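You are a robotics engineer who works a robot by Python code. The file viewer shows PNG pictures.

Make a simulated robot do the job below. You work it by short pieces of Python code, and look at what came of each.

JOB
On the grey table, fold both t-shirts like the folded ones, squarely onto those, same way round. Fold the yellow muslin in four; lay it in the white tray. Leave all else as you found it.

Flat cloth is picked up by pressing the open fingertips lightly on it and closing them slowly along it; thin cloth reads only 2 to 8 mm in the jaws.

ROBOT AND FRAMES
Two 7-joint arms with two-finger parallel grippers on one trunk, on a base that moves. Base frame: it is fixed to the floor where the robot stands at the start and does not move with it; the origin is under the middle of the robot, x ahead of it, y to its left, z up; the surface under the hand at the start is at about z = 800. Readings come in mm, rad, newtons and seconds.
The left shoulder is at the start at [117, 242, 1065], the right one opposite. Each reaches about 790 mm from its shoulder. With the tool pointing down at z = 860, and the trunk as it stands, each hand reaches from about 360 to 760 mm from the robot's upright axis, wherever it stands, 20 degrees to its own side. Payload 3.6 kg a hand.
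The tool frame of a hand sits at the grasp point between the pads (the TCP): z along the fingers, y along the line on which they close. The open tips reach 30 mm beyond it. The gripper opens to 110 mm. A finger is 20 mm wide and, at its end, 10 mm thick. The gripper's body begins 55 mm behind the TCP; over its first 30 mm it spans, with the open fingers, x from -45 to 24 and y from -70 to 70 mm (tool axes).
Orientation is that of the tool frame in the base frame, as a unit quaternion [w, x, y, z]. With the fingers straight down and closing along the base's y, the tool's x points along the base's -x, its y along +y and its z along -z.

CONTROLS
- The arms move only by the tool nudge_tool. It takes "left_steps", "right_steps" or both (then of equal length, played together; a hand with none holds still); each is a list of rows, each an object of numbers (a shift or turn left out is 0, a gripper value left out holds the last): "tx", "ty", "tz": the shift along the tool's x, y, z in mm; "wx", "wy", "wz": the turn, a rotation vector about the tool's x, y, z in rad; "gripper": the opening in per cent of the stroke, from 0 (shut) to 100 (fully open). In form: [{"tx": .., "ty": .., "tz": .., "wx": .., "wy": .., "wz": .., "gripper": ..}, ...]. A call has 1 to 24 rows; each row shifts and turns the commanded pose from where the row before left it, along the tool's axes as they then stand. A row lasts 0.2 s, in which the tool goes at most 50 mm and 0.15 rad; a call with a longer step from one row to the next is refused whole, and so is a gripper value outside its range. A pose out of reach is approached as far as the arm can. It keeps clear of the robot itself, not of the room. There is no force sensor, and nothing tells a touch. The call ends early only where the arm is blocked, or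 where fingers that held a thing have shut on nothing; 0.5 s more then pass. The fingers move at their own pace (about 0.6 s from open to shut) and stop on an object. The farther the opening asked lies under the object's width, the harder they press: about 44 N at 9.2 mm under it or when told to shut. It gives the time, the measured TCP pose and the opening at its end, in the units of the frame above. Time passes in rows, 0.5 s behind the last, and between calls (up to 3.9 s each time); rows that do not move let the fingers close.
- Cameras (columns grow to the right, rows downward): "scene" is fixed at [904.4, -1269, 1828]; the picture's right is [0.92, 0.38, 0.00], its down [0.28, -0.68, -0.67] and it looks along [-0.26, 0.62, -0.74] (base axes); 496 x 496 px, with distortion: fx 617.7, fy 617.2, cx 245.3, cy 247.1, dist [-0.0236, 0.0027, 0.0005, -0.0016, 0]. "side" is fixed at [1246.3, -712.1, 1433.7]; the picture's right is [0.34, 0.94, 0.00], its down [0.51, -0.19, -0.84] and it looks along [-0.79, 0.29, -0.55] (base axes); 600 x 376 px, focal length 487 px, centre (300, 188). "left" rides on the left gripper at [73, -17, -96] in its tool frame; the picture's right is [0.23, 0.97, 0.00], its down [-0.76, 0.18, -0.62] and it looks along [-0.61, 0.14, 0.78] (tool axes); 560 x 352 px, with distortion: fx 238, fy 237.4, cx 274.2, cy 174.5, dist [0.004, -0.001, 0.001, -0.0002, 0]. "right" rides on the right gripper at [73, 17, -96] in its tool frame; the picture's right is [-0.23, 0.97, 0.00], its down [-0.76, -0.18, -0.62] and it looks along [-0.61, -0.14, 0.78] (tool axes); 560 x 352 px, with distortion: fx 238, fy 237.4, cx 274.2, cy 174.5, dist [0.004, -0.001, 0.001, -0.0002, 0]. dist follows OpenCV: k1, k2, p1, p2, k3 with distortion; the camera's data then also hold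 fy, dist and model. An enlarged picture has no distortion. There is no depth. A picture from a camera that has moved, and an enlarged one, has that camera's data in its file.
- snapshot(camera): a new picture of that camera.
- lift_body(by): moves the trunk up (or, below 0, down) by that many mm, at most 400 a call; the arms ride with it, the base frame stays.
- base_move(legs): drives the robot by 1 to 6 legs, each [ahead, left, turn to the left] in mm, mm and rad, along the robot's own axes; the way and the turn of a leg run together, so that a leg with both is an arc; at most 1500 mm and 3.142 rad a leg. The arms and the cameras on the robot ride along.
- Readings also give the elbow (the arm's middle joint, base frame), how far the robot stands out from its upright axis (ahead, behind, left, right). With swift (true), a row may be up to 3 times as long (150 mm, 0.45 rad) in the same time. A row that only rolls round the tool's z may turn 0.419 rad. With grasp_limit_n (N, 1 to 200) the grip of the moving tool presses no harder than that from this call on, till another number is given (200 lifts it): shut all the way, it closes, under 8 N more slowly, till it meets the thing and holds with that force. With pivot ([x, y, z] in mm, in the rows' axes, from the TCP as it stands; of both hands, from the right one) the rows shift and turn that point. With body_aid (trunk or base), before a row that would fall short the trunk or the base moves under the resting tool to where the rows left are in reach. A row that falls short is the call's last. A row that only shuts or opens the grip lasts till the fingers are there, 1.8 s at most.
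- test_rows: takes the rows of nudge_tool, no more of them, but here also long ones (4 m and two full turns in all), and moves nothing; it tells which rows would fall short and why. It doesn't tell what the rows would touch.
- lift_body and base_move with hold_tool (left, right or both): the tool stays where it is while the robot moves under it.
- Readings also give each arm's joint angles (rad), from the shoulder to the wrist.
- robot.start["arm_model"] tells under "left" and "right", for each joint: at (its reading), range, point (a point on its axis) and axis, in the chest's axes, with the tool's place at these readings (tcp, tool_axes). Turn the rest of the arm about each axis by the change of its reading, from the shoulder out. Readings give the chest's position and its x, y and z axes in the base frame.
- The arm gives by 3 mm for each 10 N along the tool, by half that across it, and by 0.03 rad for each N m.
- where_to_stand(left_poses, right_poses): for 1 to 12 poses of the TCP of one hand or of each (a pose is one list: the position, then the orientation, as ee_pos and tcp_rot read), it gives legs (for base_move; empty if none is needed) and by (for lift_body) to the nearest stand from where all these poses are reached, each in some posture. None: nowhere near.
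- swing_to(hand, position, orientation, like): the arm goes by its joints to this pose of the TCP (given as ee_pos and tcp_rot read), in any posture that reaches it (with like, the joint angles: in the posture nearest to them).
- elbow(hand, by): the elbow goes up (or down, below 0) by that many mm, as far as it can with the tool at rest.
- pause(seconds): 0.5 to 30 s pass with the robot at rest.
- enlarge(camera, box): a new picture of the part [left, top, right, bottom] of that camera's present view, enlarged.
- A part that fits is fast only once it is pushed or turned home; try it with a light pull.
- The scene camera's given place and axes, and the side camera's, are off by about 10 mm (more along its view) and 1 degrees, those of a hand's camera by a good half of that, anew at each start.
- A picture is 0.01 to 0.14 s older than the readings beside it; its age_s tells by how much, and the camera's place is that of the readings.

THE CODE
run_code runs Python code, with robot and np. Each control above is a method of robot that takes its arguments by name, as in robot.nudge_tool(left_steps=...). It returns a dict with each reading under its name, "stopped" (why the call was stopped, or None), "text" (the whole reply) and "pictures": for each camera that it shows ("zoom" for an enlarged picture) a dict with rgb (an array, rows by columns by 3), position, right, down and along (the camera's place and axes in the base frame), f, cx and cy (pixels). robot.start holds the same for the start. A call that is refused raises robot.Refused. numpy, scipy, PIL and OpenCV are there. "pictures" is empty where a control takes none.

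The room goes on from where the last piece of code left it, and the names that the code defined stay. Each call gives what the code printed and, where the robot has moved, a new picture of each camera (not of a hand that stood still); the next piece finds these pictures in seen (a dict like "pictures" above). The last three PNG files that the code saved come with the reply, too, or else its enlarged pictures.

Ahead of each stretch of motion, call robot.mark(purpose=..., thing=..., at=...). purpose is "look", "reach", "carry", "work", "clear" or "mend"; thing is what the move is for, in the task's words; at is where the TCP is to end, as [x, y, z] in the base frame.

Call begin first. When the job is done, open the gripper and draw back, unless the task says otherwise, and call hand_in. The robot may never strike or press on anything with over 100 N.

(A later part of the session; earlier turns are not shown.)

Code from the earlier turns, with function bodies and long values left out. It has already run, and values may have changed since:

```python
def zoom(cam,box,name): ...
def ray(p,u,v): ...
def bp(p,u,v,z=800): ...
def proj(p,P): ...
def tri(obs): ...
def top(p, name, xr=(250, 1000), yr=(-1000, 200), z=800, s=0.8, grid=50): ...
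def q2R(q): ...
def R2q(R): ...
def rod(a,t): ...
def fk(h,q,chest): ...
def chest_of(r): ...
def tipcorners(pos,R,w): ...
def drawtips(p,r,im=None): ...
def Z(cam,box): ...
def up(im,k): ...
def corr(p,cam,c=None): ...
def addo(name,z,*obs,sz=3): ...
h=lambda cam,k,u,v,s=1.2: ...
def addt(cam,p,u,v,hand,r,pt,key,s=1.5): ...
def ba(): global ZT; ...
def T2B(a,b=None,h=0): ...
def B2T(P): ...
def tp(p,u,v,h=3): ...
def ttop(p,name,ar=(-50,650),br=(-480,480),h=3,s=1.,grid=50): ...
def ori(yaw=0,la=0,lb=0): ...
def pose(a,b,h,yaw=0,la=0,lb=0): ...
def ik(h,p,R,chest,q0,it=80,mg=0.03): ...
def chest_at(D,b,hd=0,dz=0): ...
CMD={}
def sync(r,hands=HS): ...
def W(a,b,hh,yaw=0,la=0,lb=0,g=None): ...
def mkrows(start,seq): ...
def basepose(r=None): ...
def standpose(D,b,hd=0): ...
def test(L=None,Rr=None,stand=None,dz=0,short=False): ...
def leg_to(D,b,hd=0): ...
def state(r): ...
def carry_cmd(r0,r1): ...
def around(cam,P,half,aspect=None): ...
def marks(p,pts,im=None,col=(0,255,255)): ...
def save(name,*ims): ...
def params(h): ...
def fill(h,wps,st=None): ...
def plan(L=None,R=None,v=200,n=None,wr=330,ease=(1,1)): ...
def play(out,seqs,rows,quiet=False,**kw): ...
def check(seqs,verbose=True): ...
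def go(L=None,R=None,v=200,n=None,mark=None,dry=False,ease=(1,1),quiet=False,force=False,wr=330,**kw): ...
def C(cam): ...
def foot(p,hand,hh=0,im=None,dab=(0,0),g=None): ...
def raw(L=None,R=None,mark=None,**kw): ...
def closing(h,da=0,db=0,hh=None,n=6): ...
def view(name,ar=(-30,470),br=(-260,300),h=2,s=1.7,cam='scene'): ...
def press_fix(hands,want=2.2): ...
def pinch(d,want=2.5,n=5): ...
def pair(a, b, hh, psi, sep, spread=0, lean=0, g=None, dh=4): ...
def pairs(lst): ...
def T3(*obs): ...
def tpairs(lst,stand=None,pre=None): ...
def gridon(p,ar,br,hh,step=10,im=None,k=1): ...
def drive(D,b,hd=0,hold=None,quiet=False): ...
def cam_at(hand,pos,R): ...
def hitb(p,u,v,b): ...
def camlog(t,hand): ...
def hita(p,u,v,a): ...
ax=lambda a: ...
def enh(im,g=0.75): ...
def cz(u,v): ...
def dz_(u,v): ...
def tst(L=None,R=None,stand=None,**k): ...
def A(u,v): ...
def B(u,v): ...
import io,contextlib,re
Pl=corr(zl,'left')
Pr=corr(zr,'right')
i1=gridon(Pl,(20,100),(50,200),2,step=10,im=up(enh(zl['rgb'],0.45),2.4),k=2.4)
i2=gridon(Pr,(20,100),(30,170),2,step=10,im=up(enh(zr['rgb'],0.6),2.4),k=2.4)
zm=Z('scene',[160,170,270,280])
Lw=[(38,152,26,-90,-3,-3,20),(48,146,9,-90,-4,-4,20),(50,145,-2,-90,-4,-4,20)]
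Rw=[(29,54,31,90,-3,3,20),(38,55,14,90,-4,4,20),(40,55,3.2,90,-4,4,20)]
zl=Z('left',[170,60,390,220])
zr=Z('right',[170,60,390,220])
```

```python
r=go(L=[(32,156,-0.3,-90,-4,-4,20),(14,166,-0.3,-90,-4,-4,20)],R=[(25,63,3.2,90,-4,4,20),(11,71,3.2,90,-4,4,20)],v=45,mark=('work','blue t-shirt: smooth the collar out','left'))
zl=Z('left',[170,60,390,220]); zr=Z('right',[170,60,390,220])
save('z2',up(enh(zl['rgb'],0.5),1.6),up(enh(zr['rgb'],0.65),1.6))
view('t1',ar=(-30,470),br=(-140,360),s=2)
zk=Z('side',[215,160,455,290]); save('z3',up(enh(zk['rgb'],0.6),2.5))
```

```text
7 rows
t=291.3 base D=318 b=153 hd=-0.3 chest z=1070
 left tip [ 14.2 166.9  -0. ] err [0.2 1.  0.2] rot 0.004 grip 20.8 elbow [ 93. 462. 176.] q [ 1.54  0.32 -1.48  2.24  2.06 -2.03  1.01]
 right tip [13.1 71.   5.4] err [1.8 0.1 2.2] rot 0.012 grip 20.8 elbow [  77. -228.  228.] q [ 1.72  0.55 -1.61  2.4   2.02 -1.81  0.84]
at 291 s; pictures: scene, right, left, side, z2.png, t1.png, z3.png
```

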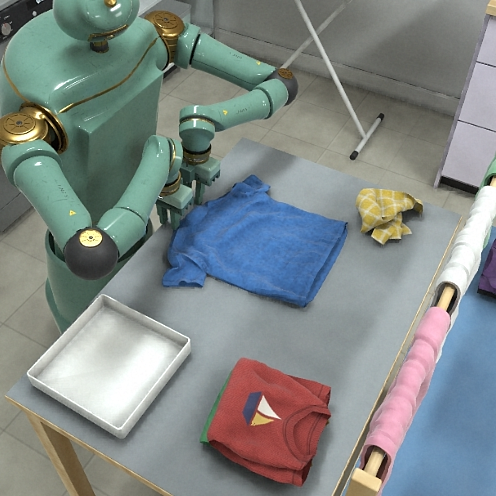

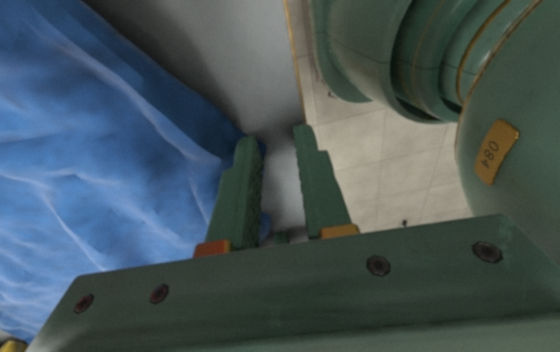

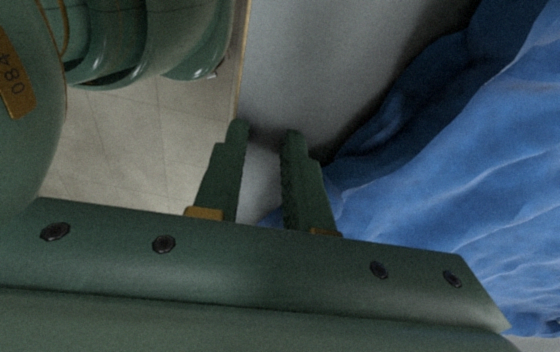

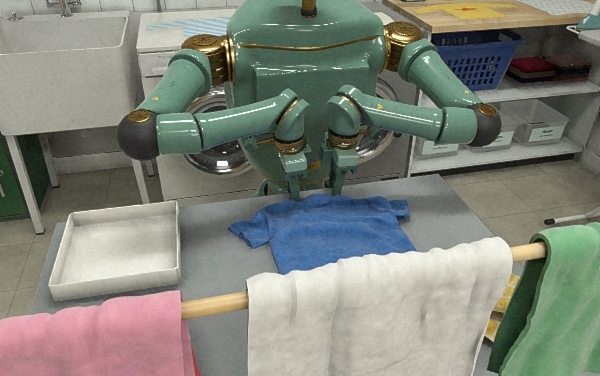

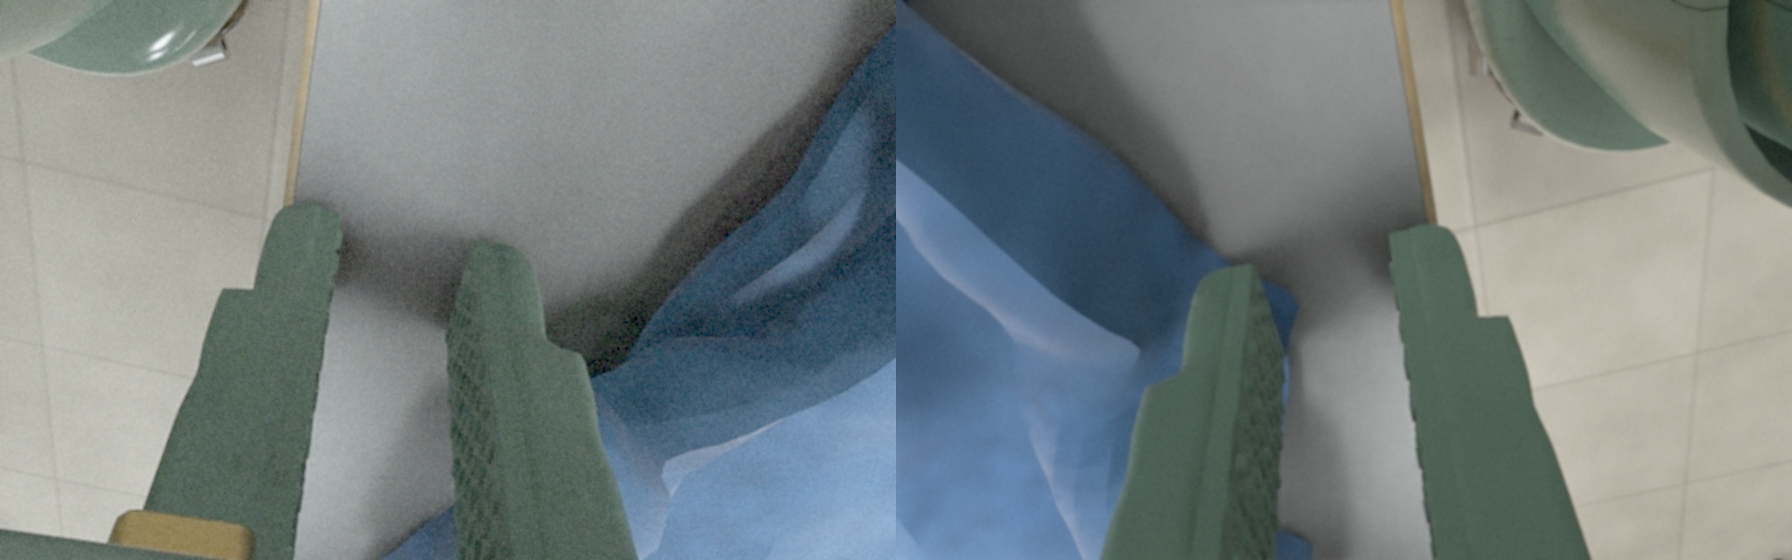

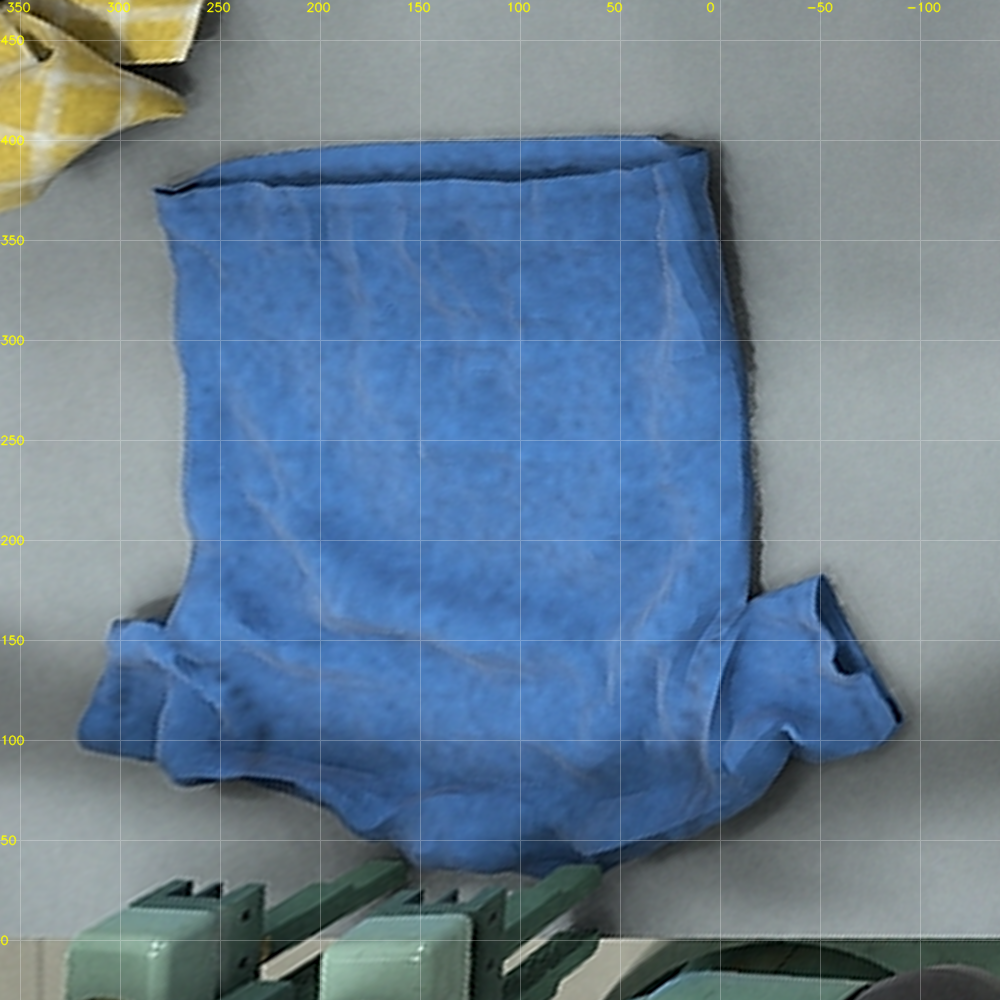

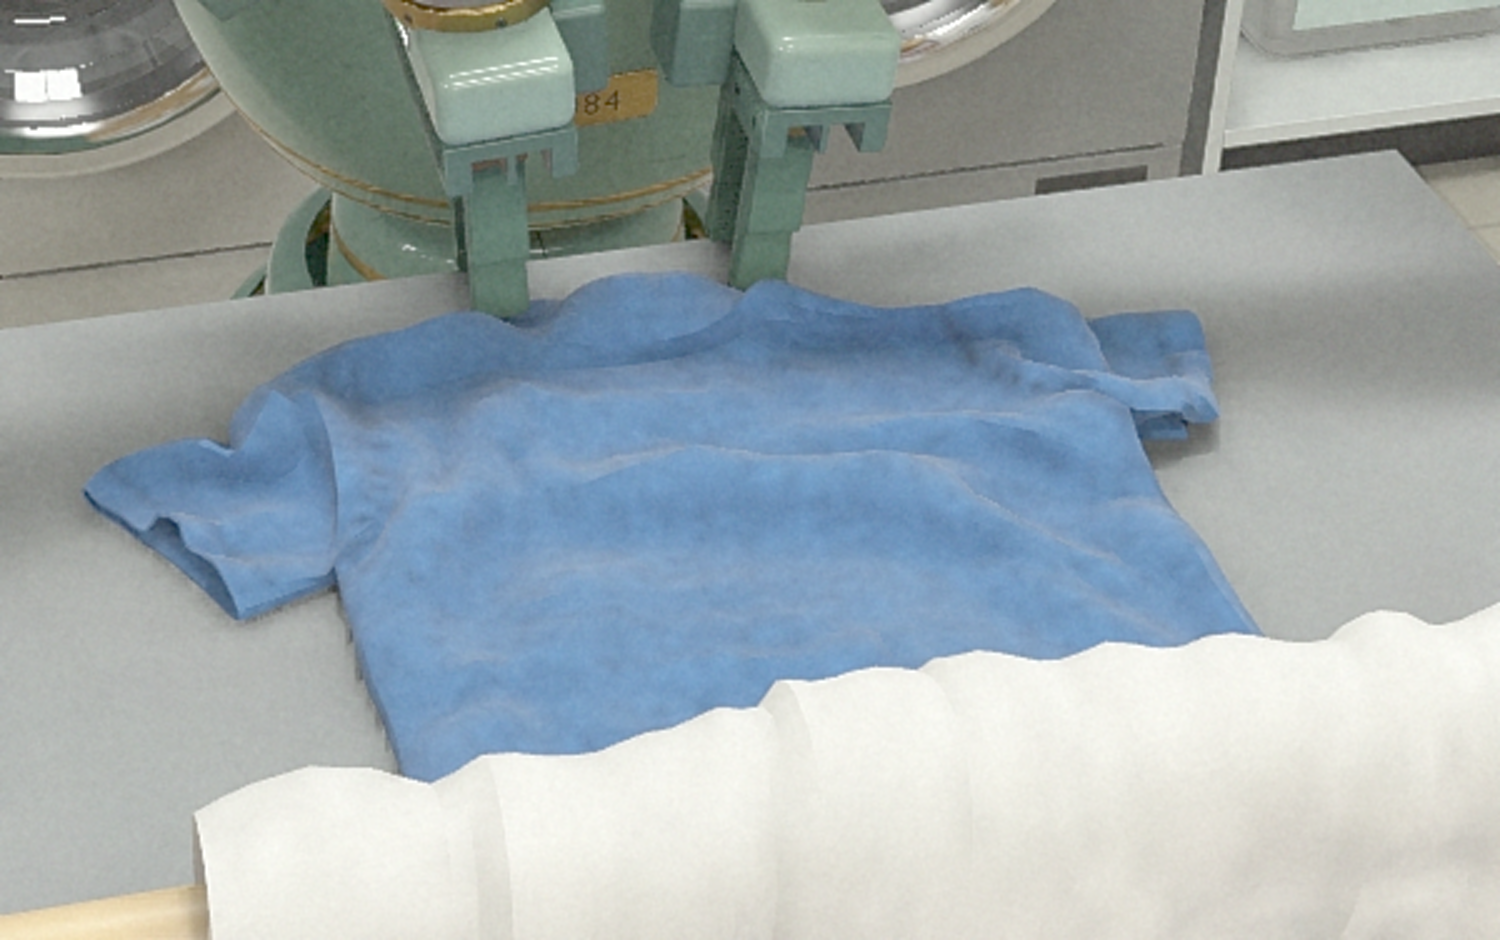

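```python
zl=Z('left',[240,0,500,240]); Pl=corr(zl,'left')
i1=gridon(Pl,(20,100),(100,260),2,step=10,im=up(enh(zl['rgb'],0.45),2.4),k=2.4)
save('z2',i1)
zm=Z('scene',[165,175,245,255]); zk=Z('side',[295,175,385,225]); save('z1',up(enh(zm['rgb'],0.7),1.7),up(enh(zk['rgb'],0.6),1.7))
zr=Z('right',[230,170,320,250]); Pr=corr(zr,'right'); save('z3',gridon(Pr,(10,60),(90,200),2,step=10,im=up(enh(zr['rgb'],0.55),2),k=2))
```

```text
at 291 s; pictures: z2.png, z1.png, z3.png
```

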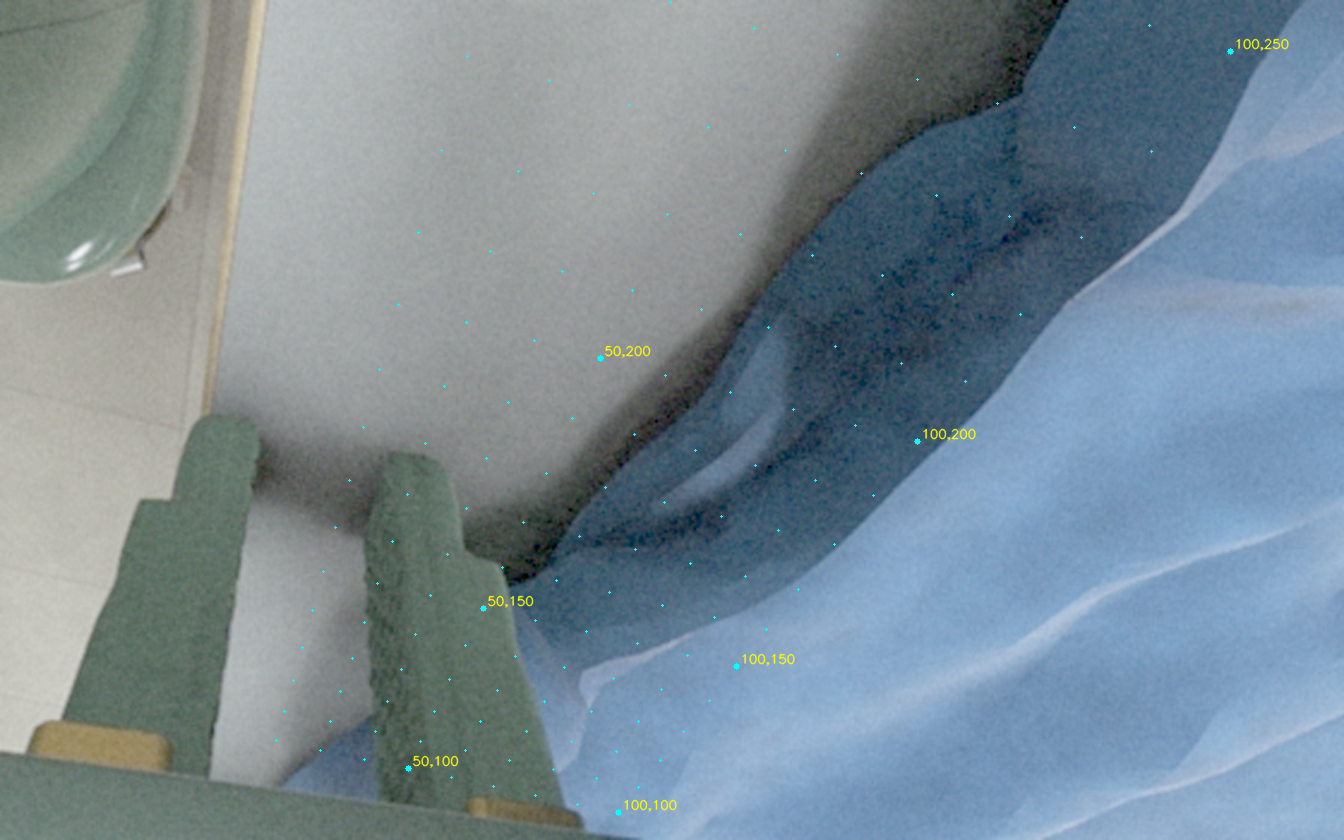

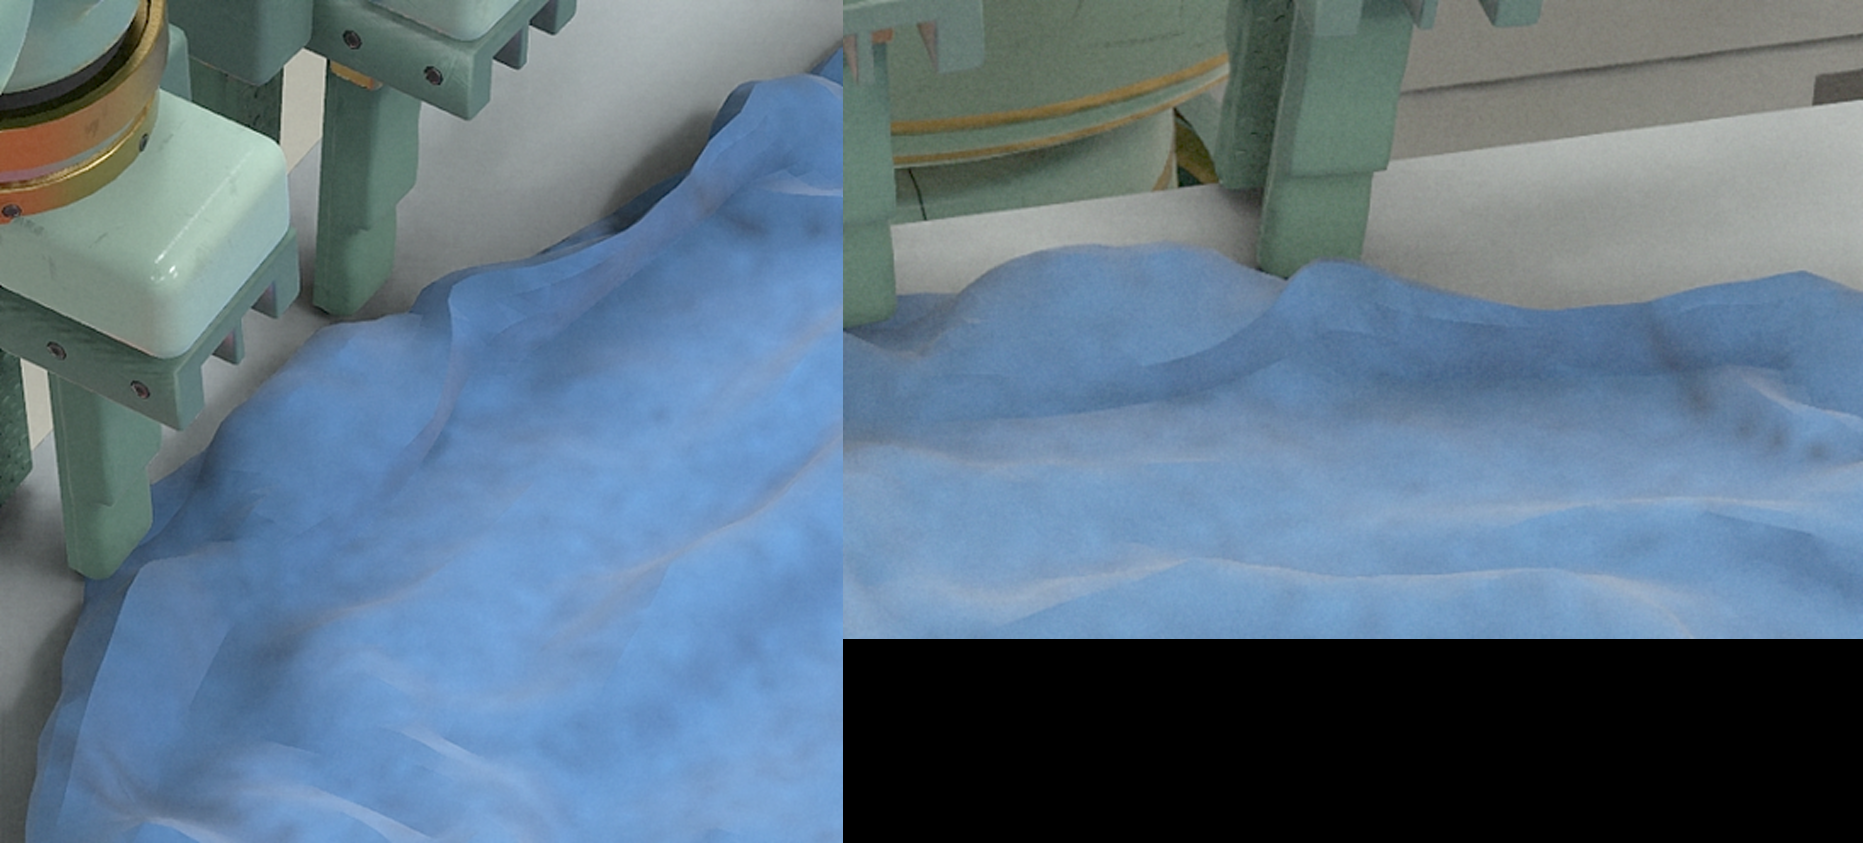

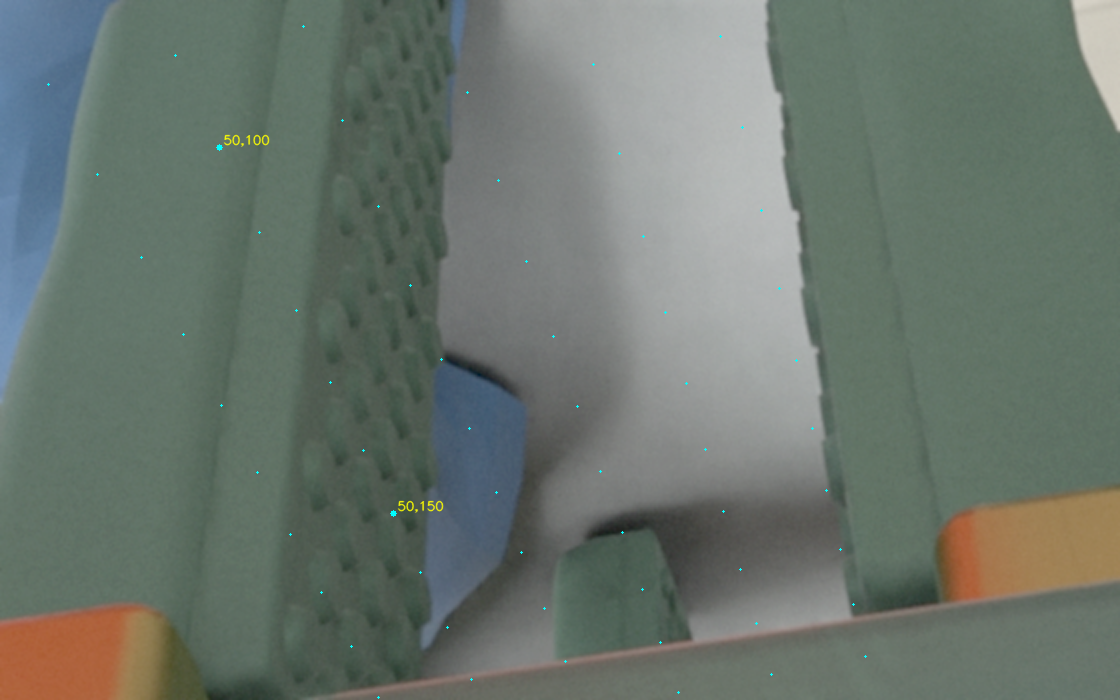

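```python
# far finger centre = TCP + 15 mm along closing axis (-18 deg)
def far(a,b,ang,off=15): return a-off*np.cos(np.radians(ang)), b-off*np.sin(np.radians(ang))
a1,b1=far(73,188,-15)
r=go(L=[(18,172,12,-94,-4,-2,20),(42,190,24,-102,-4,0,20),(a1-2,b1+1,10,-105,-4,1,20),(a1,b1,-2.5,-105,-4,1,20)],v=90,mark=('mend','blue t-shirt: left shoulder'))
e=r['left_ee_pos'][2]-CMD['left'][0][2]; print('press',e)
zl=Z('left',[170,60,390,220]); save('z2',up(enh(zl['rgb'],0.5),1.6))
```

```text
8 rows
t=293.4 base D=318 b=153 hd=-0.3 chest z=1070
 left tip [ 58.5 193.8   0.8] err [-0.2  2.   3.3] rot 0.010 grip 20.4 elbow [ 89. 477. 180.] q [ 1.54  0.37 -1.44  2.13  2.16 -2.16  0.66]
 right tip [12.6 71.4  5.2] err [1.4 0.6 2. ] rot 0.009 grip 20.8 elbow [  76. -228.  228.] q [ 1.71  0.55 -1.61  2.39  2.02 -1.81  0.84]
press 3.2776439268036484
at 293 s; pictures: scene, left, side, z2.png
```

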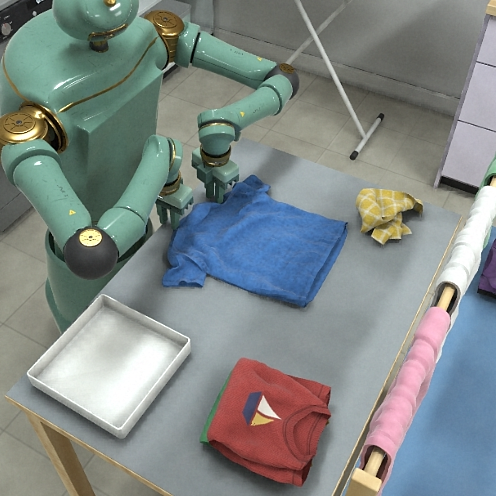

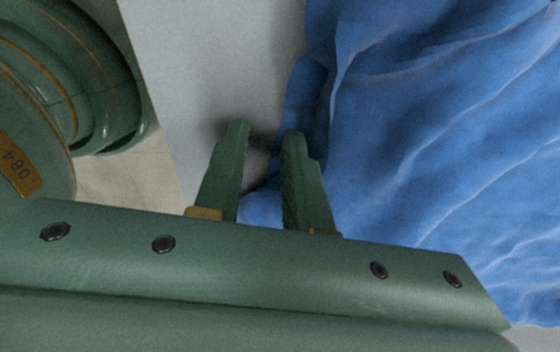

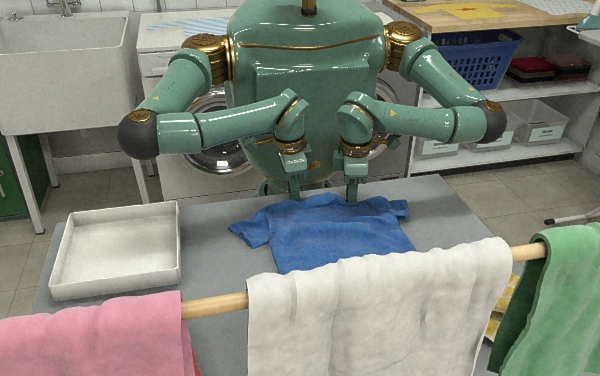

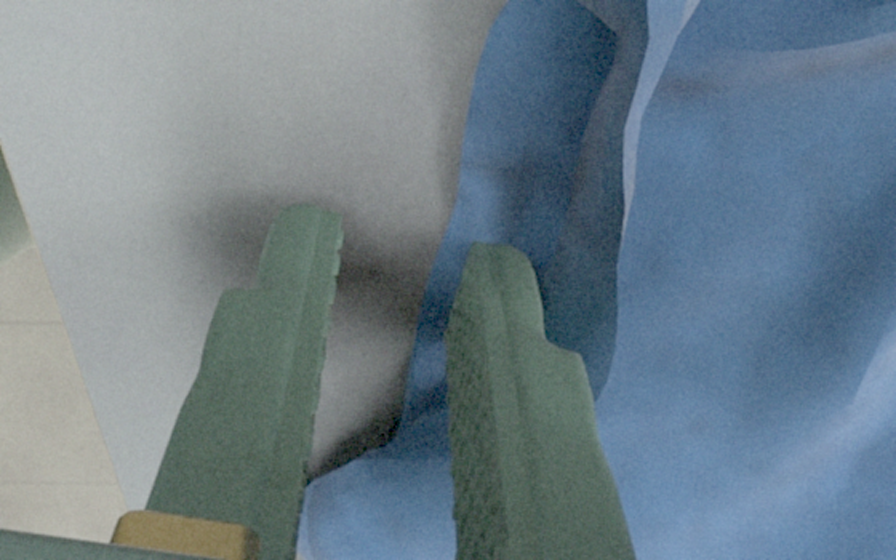

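```python
r=go(L=[(a1-16,b1+7,-2.8,-105,-4,1,20),(a1-34,b1+14,-2.8,-105,-4,1,20)],v=45,mark=('mend','blue t-shirt: left shoulder'))
zl=Z('left',[170,20,430,240]); Pl=corr(zl,'left')
save('z2',gridon(Pl,(10,100),(100,260),2,step=10,im=up(enh(zl['rgb'],0.5),2),k=2))
view('t1',ar=(-30,470),br=(-140,360),s=2)
zk=Z('side',[215,160,455,290]); save('z3',up(enh(zk['rgb'],0.6),2.5))
```

```text
6 rows
t=295.2 base D=318 b=153 hd=-0.3 chest z=1070
 left tip [ 28.4 206.2   0.8] err [3.4 0.6 3.7] rot 0.020 grip 21.2 elbow [ 87. 488. 182.] q [ 1.55  0.4  -1.47  2.27  2.14 -2.13  0.75]
 right tip [12.9 71.2  5.2] err [1.6 0.3 2. ] rot 0.009 grip 20.8 elbow [  76. -228.  226.] q [ 1.71  0.55 -1.61  2.39  2.02 -1.81  0.84]
at 296 s; pictures: scene, left, side, z2.png, t1.png, z3.png
```

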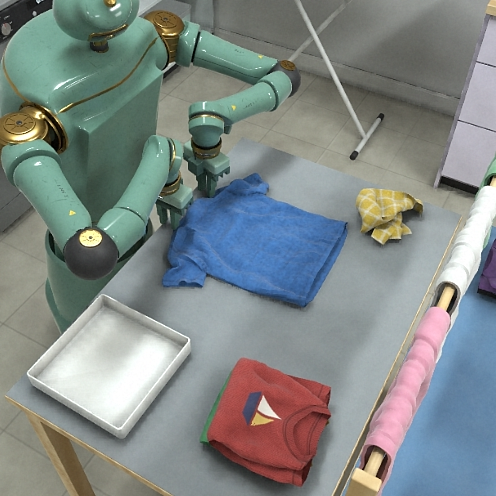

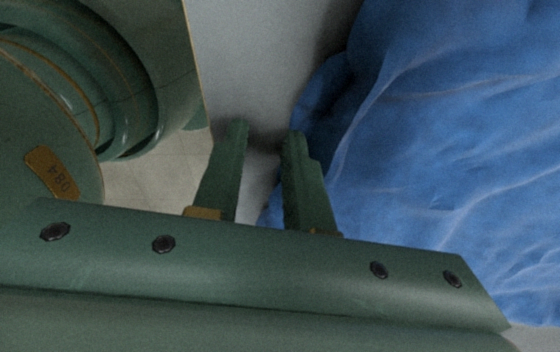

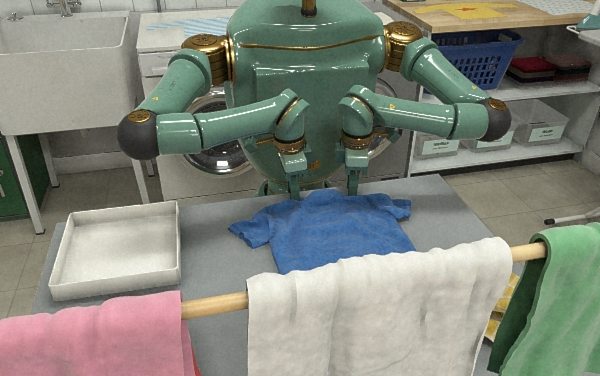

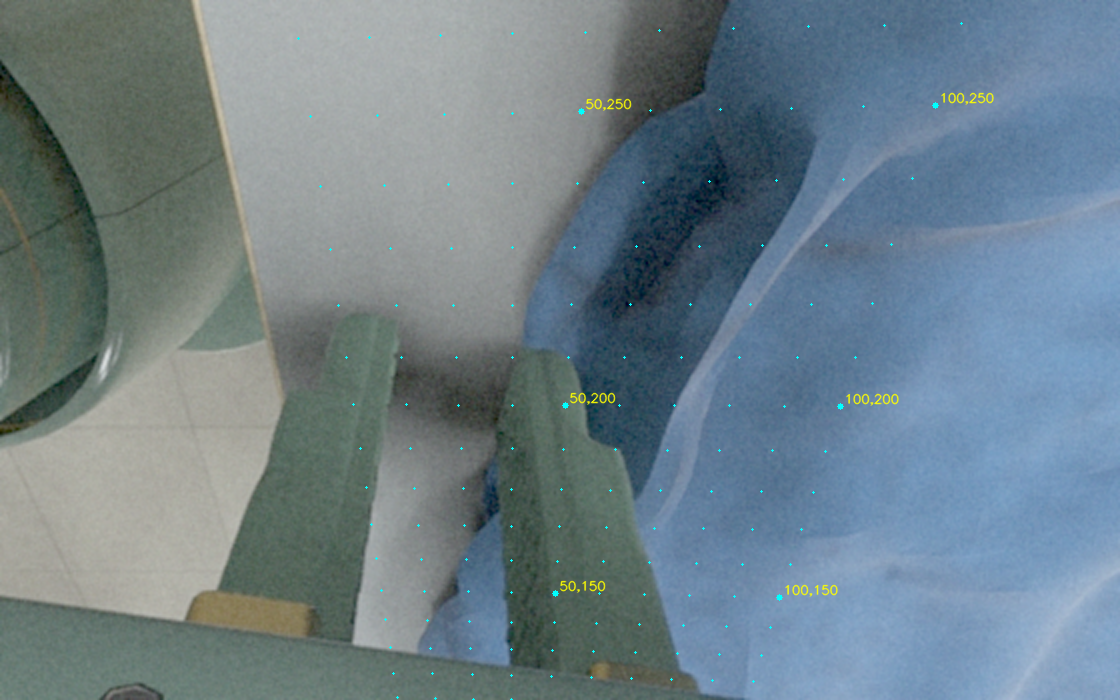

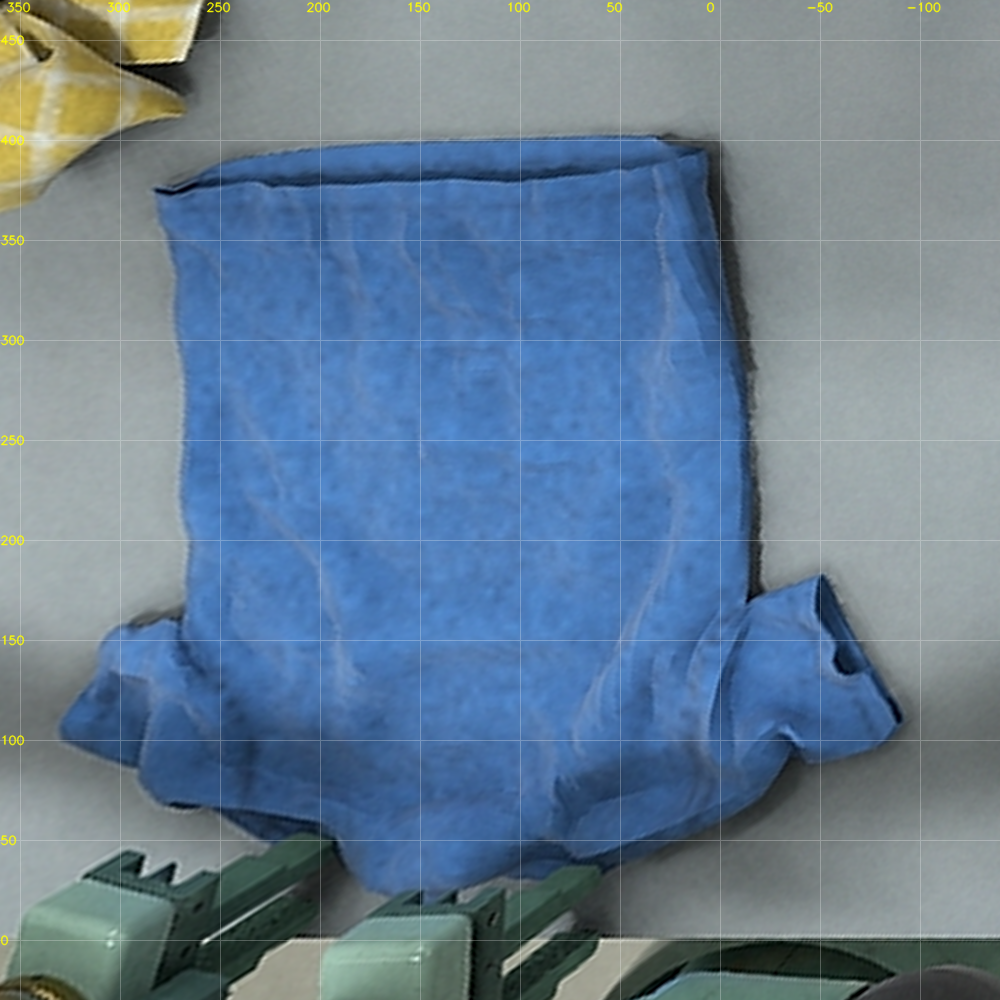

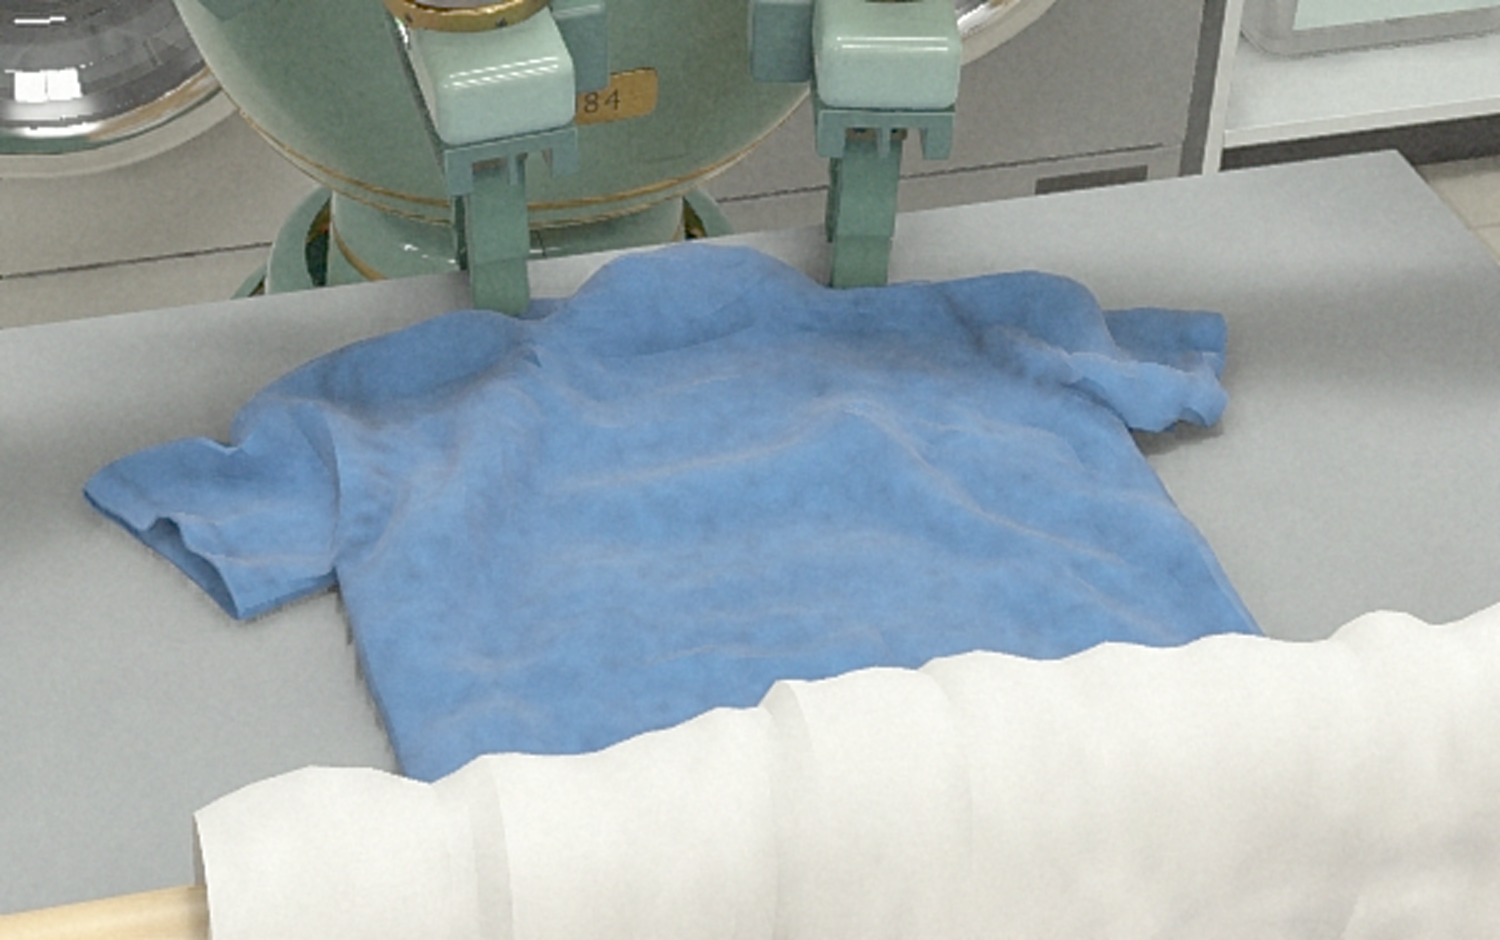

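```python
for la,lb in [(0,0),(8,-5),(14,-6),(20,-8)]:
    L_=[(60,190,70,-80,0,0,28),(220,100,110,-40,la,lb,28),(362,14,45,4,la,lb,28),(362,14,0,4,la,lb,28),(360,60,60,4,la,lb,0),(355,118,18,4,la,0,0)]
    R_=[(25,50,50,80,0,0,28),(80,-30,80,50,0,0,28),(124,-72,45,28,0,0,28),(124,-72,4,28,0,0,28),(120,50,125,5,0,15,0),(112,176,24,-15,0,35,0)]
    print(la,lb,tst(L_,R_,short=True) is None)
```

```text
left hand would fall short: row 3, 4, 5, 6 (row 3: joint 2 at its end (1 is at the shoulder); short by 81.0 mm and 0.349 rad; the last pose is in reach with the trunk moved by -50.0 mm; with body_aid the robot looks for a place from which the rows are in reach)
0 0 False
left hand would fall short: row 3, 4, 5, 6 (row 3: joint 2 at its end (1 is at the shoulder); short by 42.0 mm and 0.157 rad; another posture of the arm reaches the last pose; with body_aid the robot looks for a place from which the rows are in reach)
8 -5 False
left hand would fall short: row 3, 4, 5 (row 3: joint 2 at its end (1 is at the shoulder); short by 21.0 mm and 0.087 rad; another posture of the arm reaches the last pose; with body_aid the robot looks for a place from which the rows are in reach)
14 -6 False
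every row is in reach
20 -8 False
at 296 s; pictures: scene, side
```

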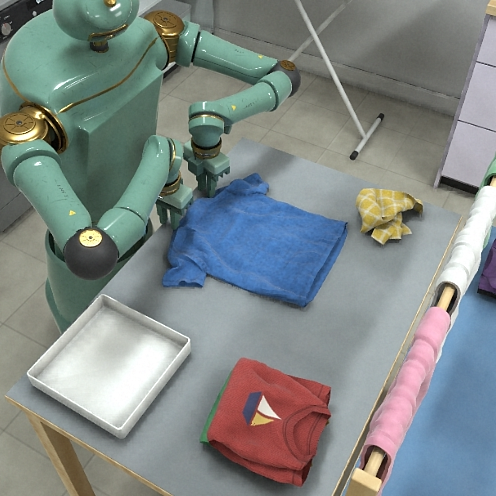

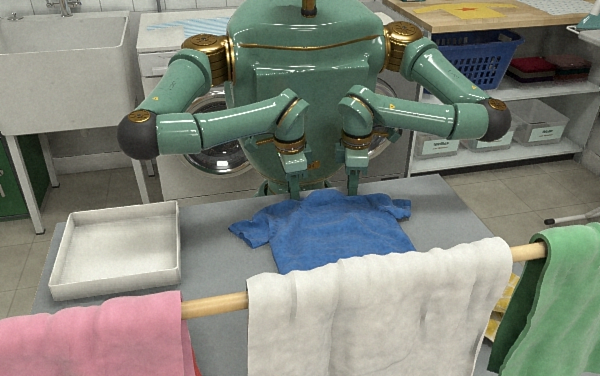

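```python
def t2(L_,R_,stand):
    s=io.StringIO()
    with contextlib.redirect_stdout(s): r_=tst(L_,R_,stand=stand)
    return r_['text'][:170]
for stand in [None,(290,138,3),(275,138,3),(260,138,3)]:
  for la in (8,14,22,30):
    L_=[(60,190,70,-80,0,0,28),(220,100,110,-40,la,0,28),(358,14,45,4,la,0,28),(358,14,0,4,la,0,28),(356,60,60,4,la,0,0),(352,118,18,4,la,0,0)]
    R_=[(70,50,50,80,0,0,28),(90,-30,80,50,0,0,28),(124,-72,45,28,0,0,28),(124,-72,4,28,0,0,28),(120,50,125,5,0,15,0),(112,176,24,-15,0,35,0)]
    print(stand,la,t2(L_,R_,stand))
```

```text
None 8 left hand would fall short: row 3, 4, 5, 6 (row 3: joint 2 at its end (1 is at the shoulder); short by 53.0 mm and 0.227 rad; another posture of the arm reaches the last 
None 14 left hand would fall short: row 3, 4, 5 (row 3: joint 2 at its end (1 is at the shoulder); short by 35.0 mm and 0.14 rad; another posture of the arm reaches the last pose
None 22 left hand would fall short: row 3, 4, 5 (row 3: joint 2 at its end (1 is at the shoulder); short by 13.0 mm and 0.052 rad; another posture of the arm reaches the last pos
None 30 every row is in reach
(290, 138, 3) 8 left hand would fall short: row 3, 4, 5 (row 3: joint 2 at its end (1 is at the shoulder); short by 42.0 mm and 0.175 rad; another posture of the arm reaches the last pos
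(290, 138, 3) 14 left hand would fall short: row 3, 4, 5 (row 3: joint 2 at its end (1 is at the shoulder); short by 25.0 mm and 0.105 rad; another posture of the arm reaches the last pos
(290, 138, 3) 22 left hand would fall short: row 3, 4 (row 3: joint 2 at its end (1 is at the shoulder); short by 4.0 mm and 0.017 rad; another posture of the arm reaches the last pose; w
(290, 138, 3) 30 every row is in reach
(275, 138, 3) 8 left hand would fall short: row 3, 4, 5 (row 3: joint 2 at its end (1 is at the shoulder); short by 30.0 mm and 0.122 rad; another posture of the arm reaches the last pos
(275, 138, 3) 14 left hand would fall short: row 3, 4, 5 (row 3: joint 2 at its end (1 is at the shoulder); short by 14.0 mm and 0.052 rad; another posture of the arm reaches the last pos
(275, 138, 3) 22 every row is in reach
(275, 138, 3) 30 every row is in reach
(260, 138, 3) 8 left hand would fall short: row 3, 4, 5 (row 3: joint 2 at its end (1 is at the shoulder); short by 20.0 mm and 0.087 rad; another posture of the arm reaches the last pos
(260, 138, 3) 14 left hand would fall short: row 3, 4 (row 3: joint 2 at its end (1 is at the shoulder); short by 4.0 mm and 0.017 rad; another posture of the arm reaches the last pose; w
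(260, 138, 3) 22 right hand would fall short: row 2, 3 (row 2: joint 4 at its end (1 is at the shoulder); short by 59.0 mm and 0.349 rad; another posture of the arm reaches the last pose;
(260, 138, 3) 30 right hand would fall short: row 2, 3 (row 2: joint 4 at its end (1 is at the shoulder); short by 59.0 mm and 0.349 rad; another posture of the arm reaches the last pose;
at 296 s; pictures: scene, side
```

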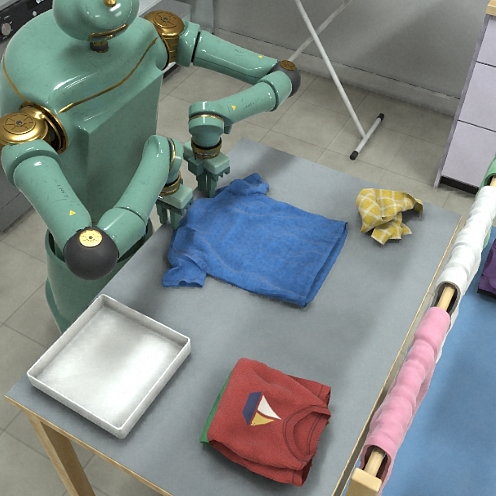

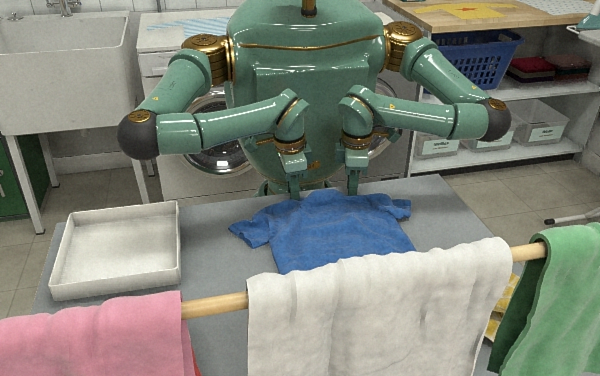

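```python
Lw=[(28,206,16,-104,-3,0,22),(45,203,52,-92,0,0,26),(130,165,105,-62,10,0,28),(260,85,105,-25,22,-2,28),(350,22,62,0,28,-2,28),(364,14,36,4,28,-2,28)]
Rw=[(13,71,21,90,-3,3,22),(26,58,56,84,0,2,26),(55,15,82,68,0,0,28),(92,-38,78,48,0,1,28),(119,-68,56,32,0,2,28),(125,-73,38,28,-1,3,28)]
r=go(L=Lw,R=Rw,v=220,mark=('reach','blue t-shirt: right cuff and hem corner','left'))
zl=Z('left',[150,20,410,220]); zr=Z('right',[150,20,410,220]);Pl=corr(zl,'left');Pr=corr(zr,'right')
i1=gridon(Pl,(300,420),(-30,60),3,step=10,im=up(enh(zl['rgb'],0.55),1.7),k=1.7)
i2=gridon(Pr,(70,200),(-120,-20),3,step=10,im=up(enh(zr['rgb'],0.7),1.7),k=1.7)
save('z2',i1,i2)
zk=Z('side',[215,160,455,290]); save('z3',up(enh(zk['rgb'],0.6),2.5))
```

```text
18 rows
t=300.3 base D=318 b=153 hd=-0.3 chest z=1071
 left tip [364.6  15.6  35.6] err [ 0.6  1.7 -0.4] rot 0.006 grip 27.2 elbow [ 76. 246. 241.] q [ 1.74 -0.39 -1.51  0.58  1.47 -1.49  1.55]
 right tip [126.2 -71.6  38.5] err [1.1 1.3 0.5] rot 0.004 grip 26.4 elbow [ -10. -337.  276.] q [ 1.92  1.   -1.68  2.17  2.15 -1.76  1.23]
at 300 s; pictures: scene, right, left, side, z2.png, z3.png
```

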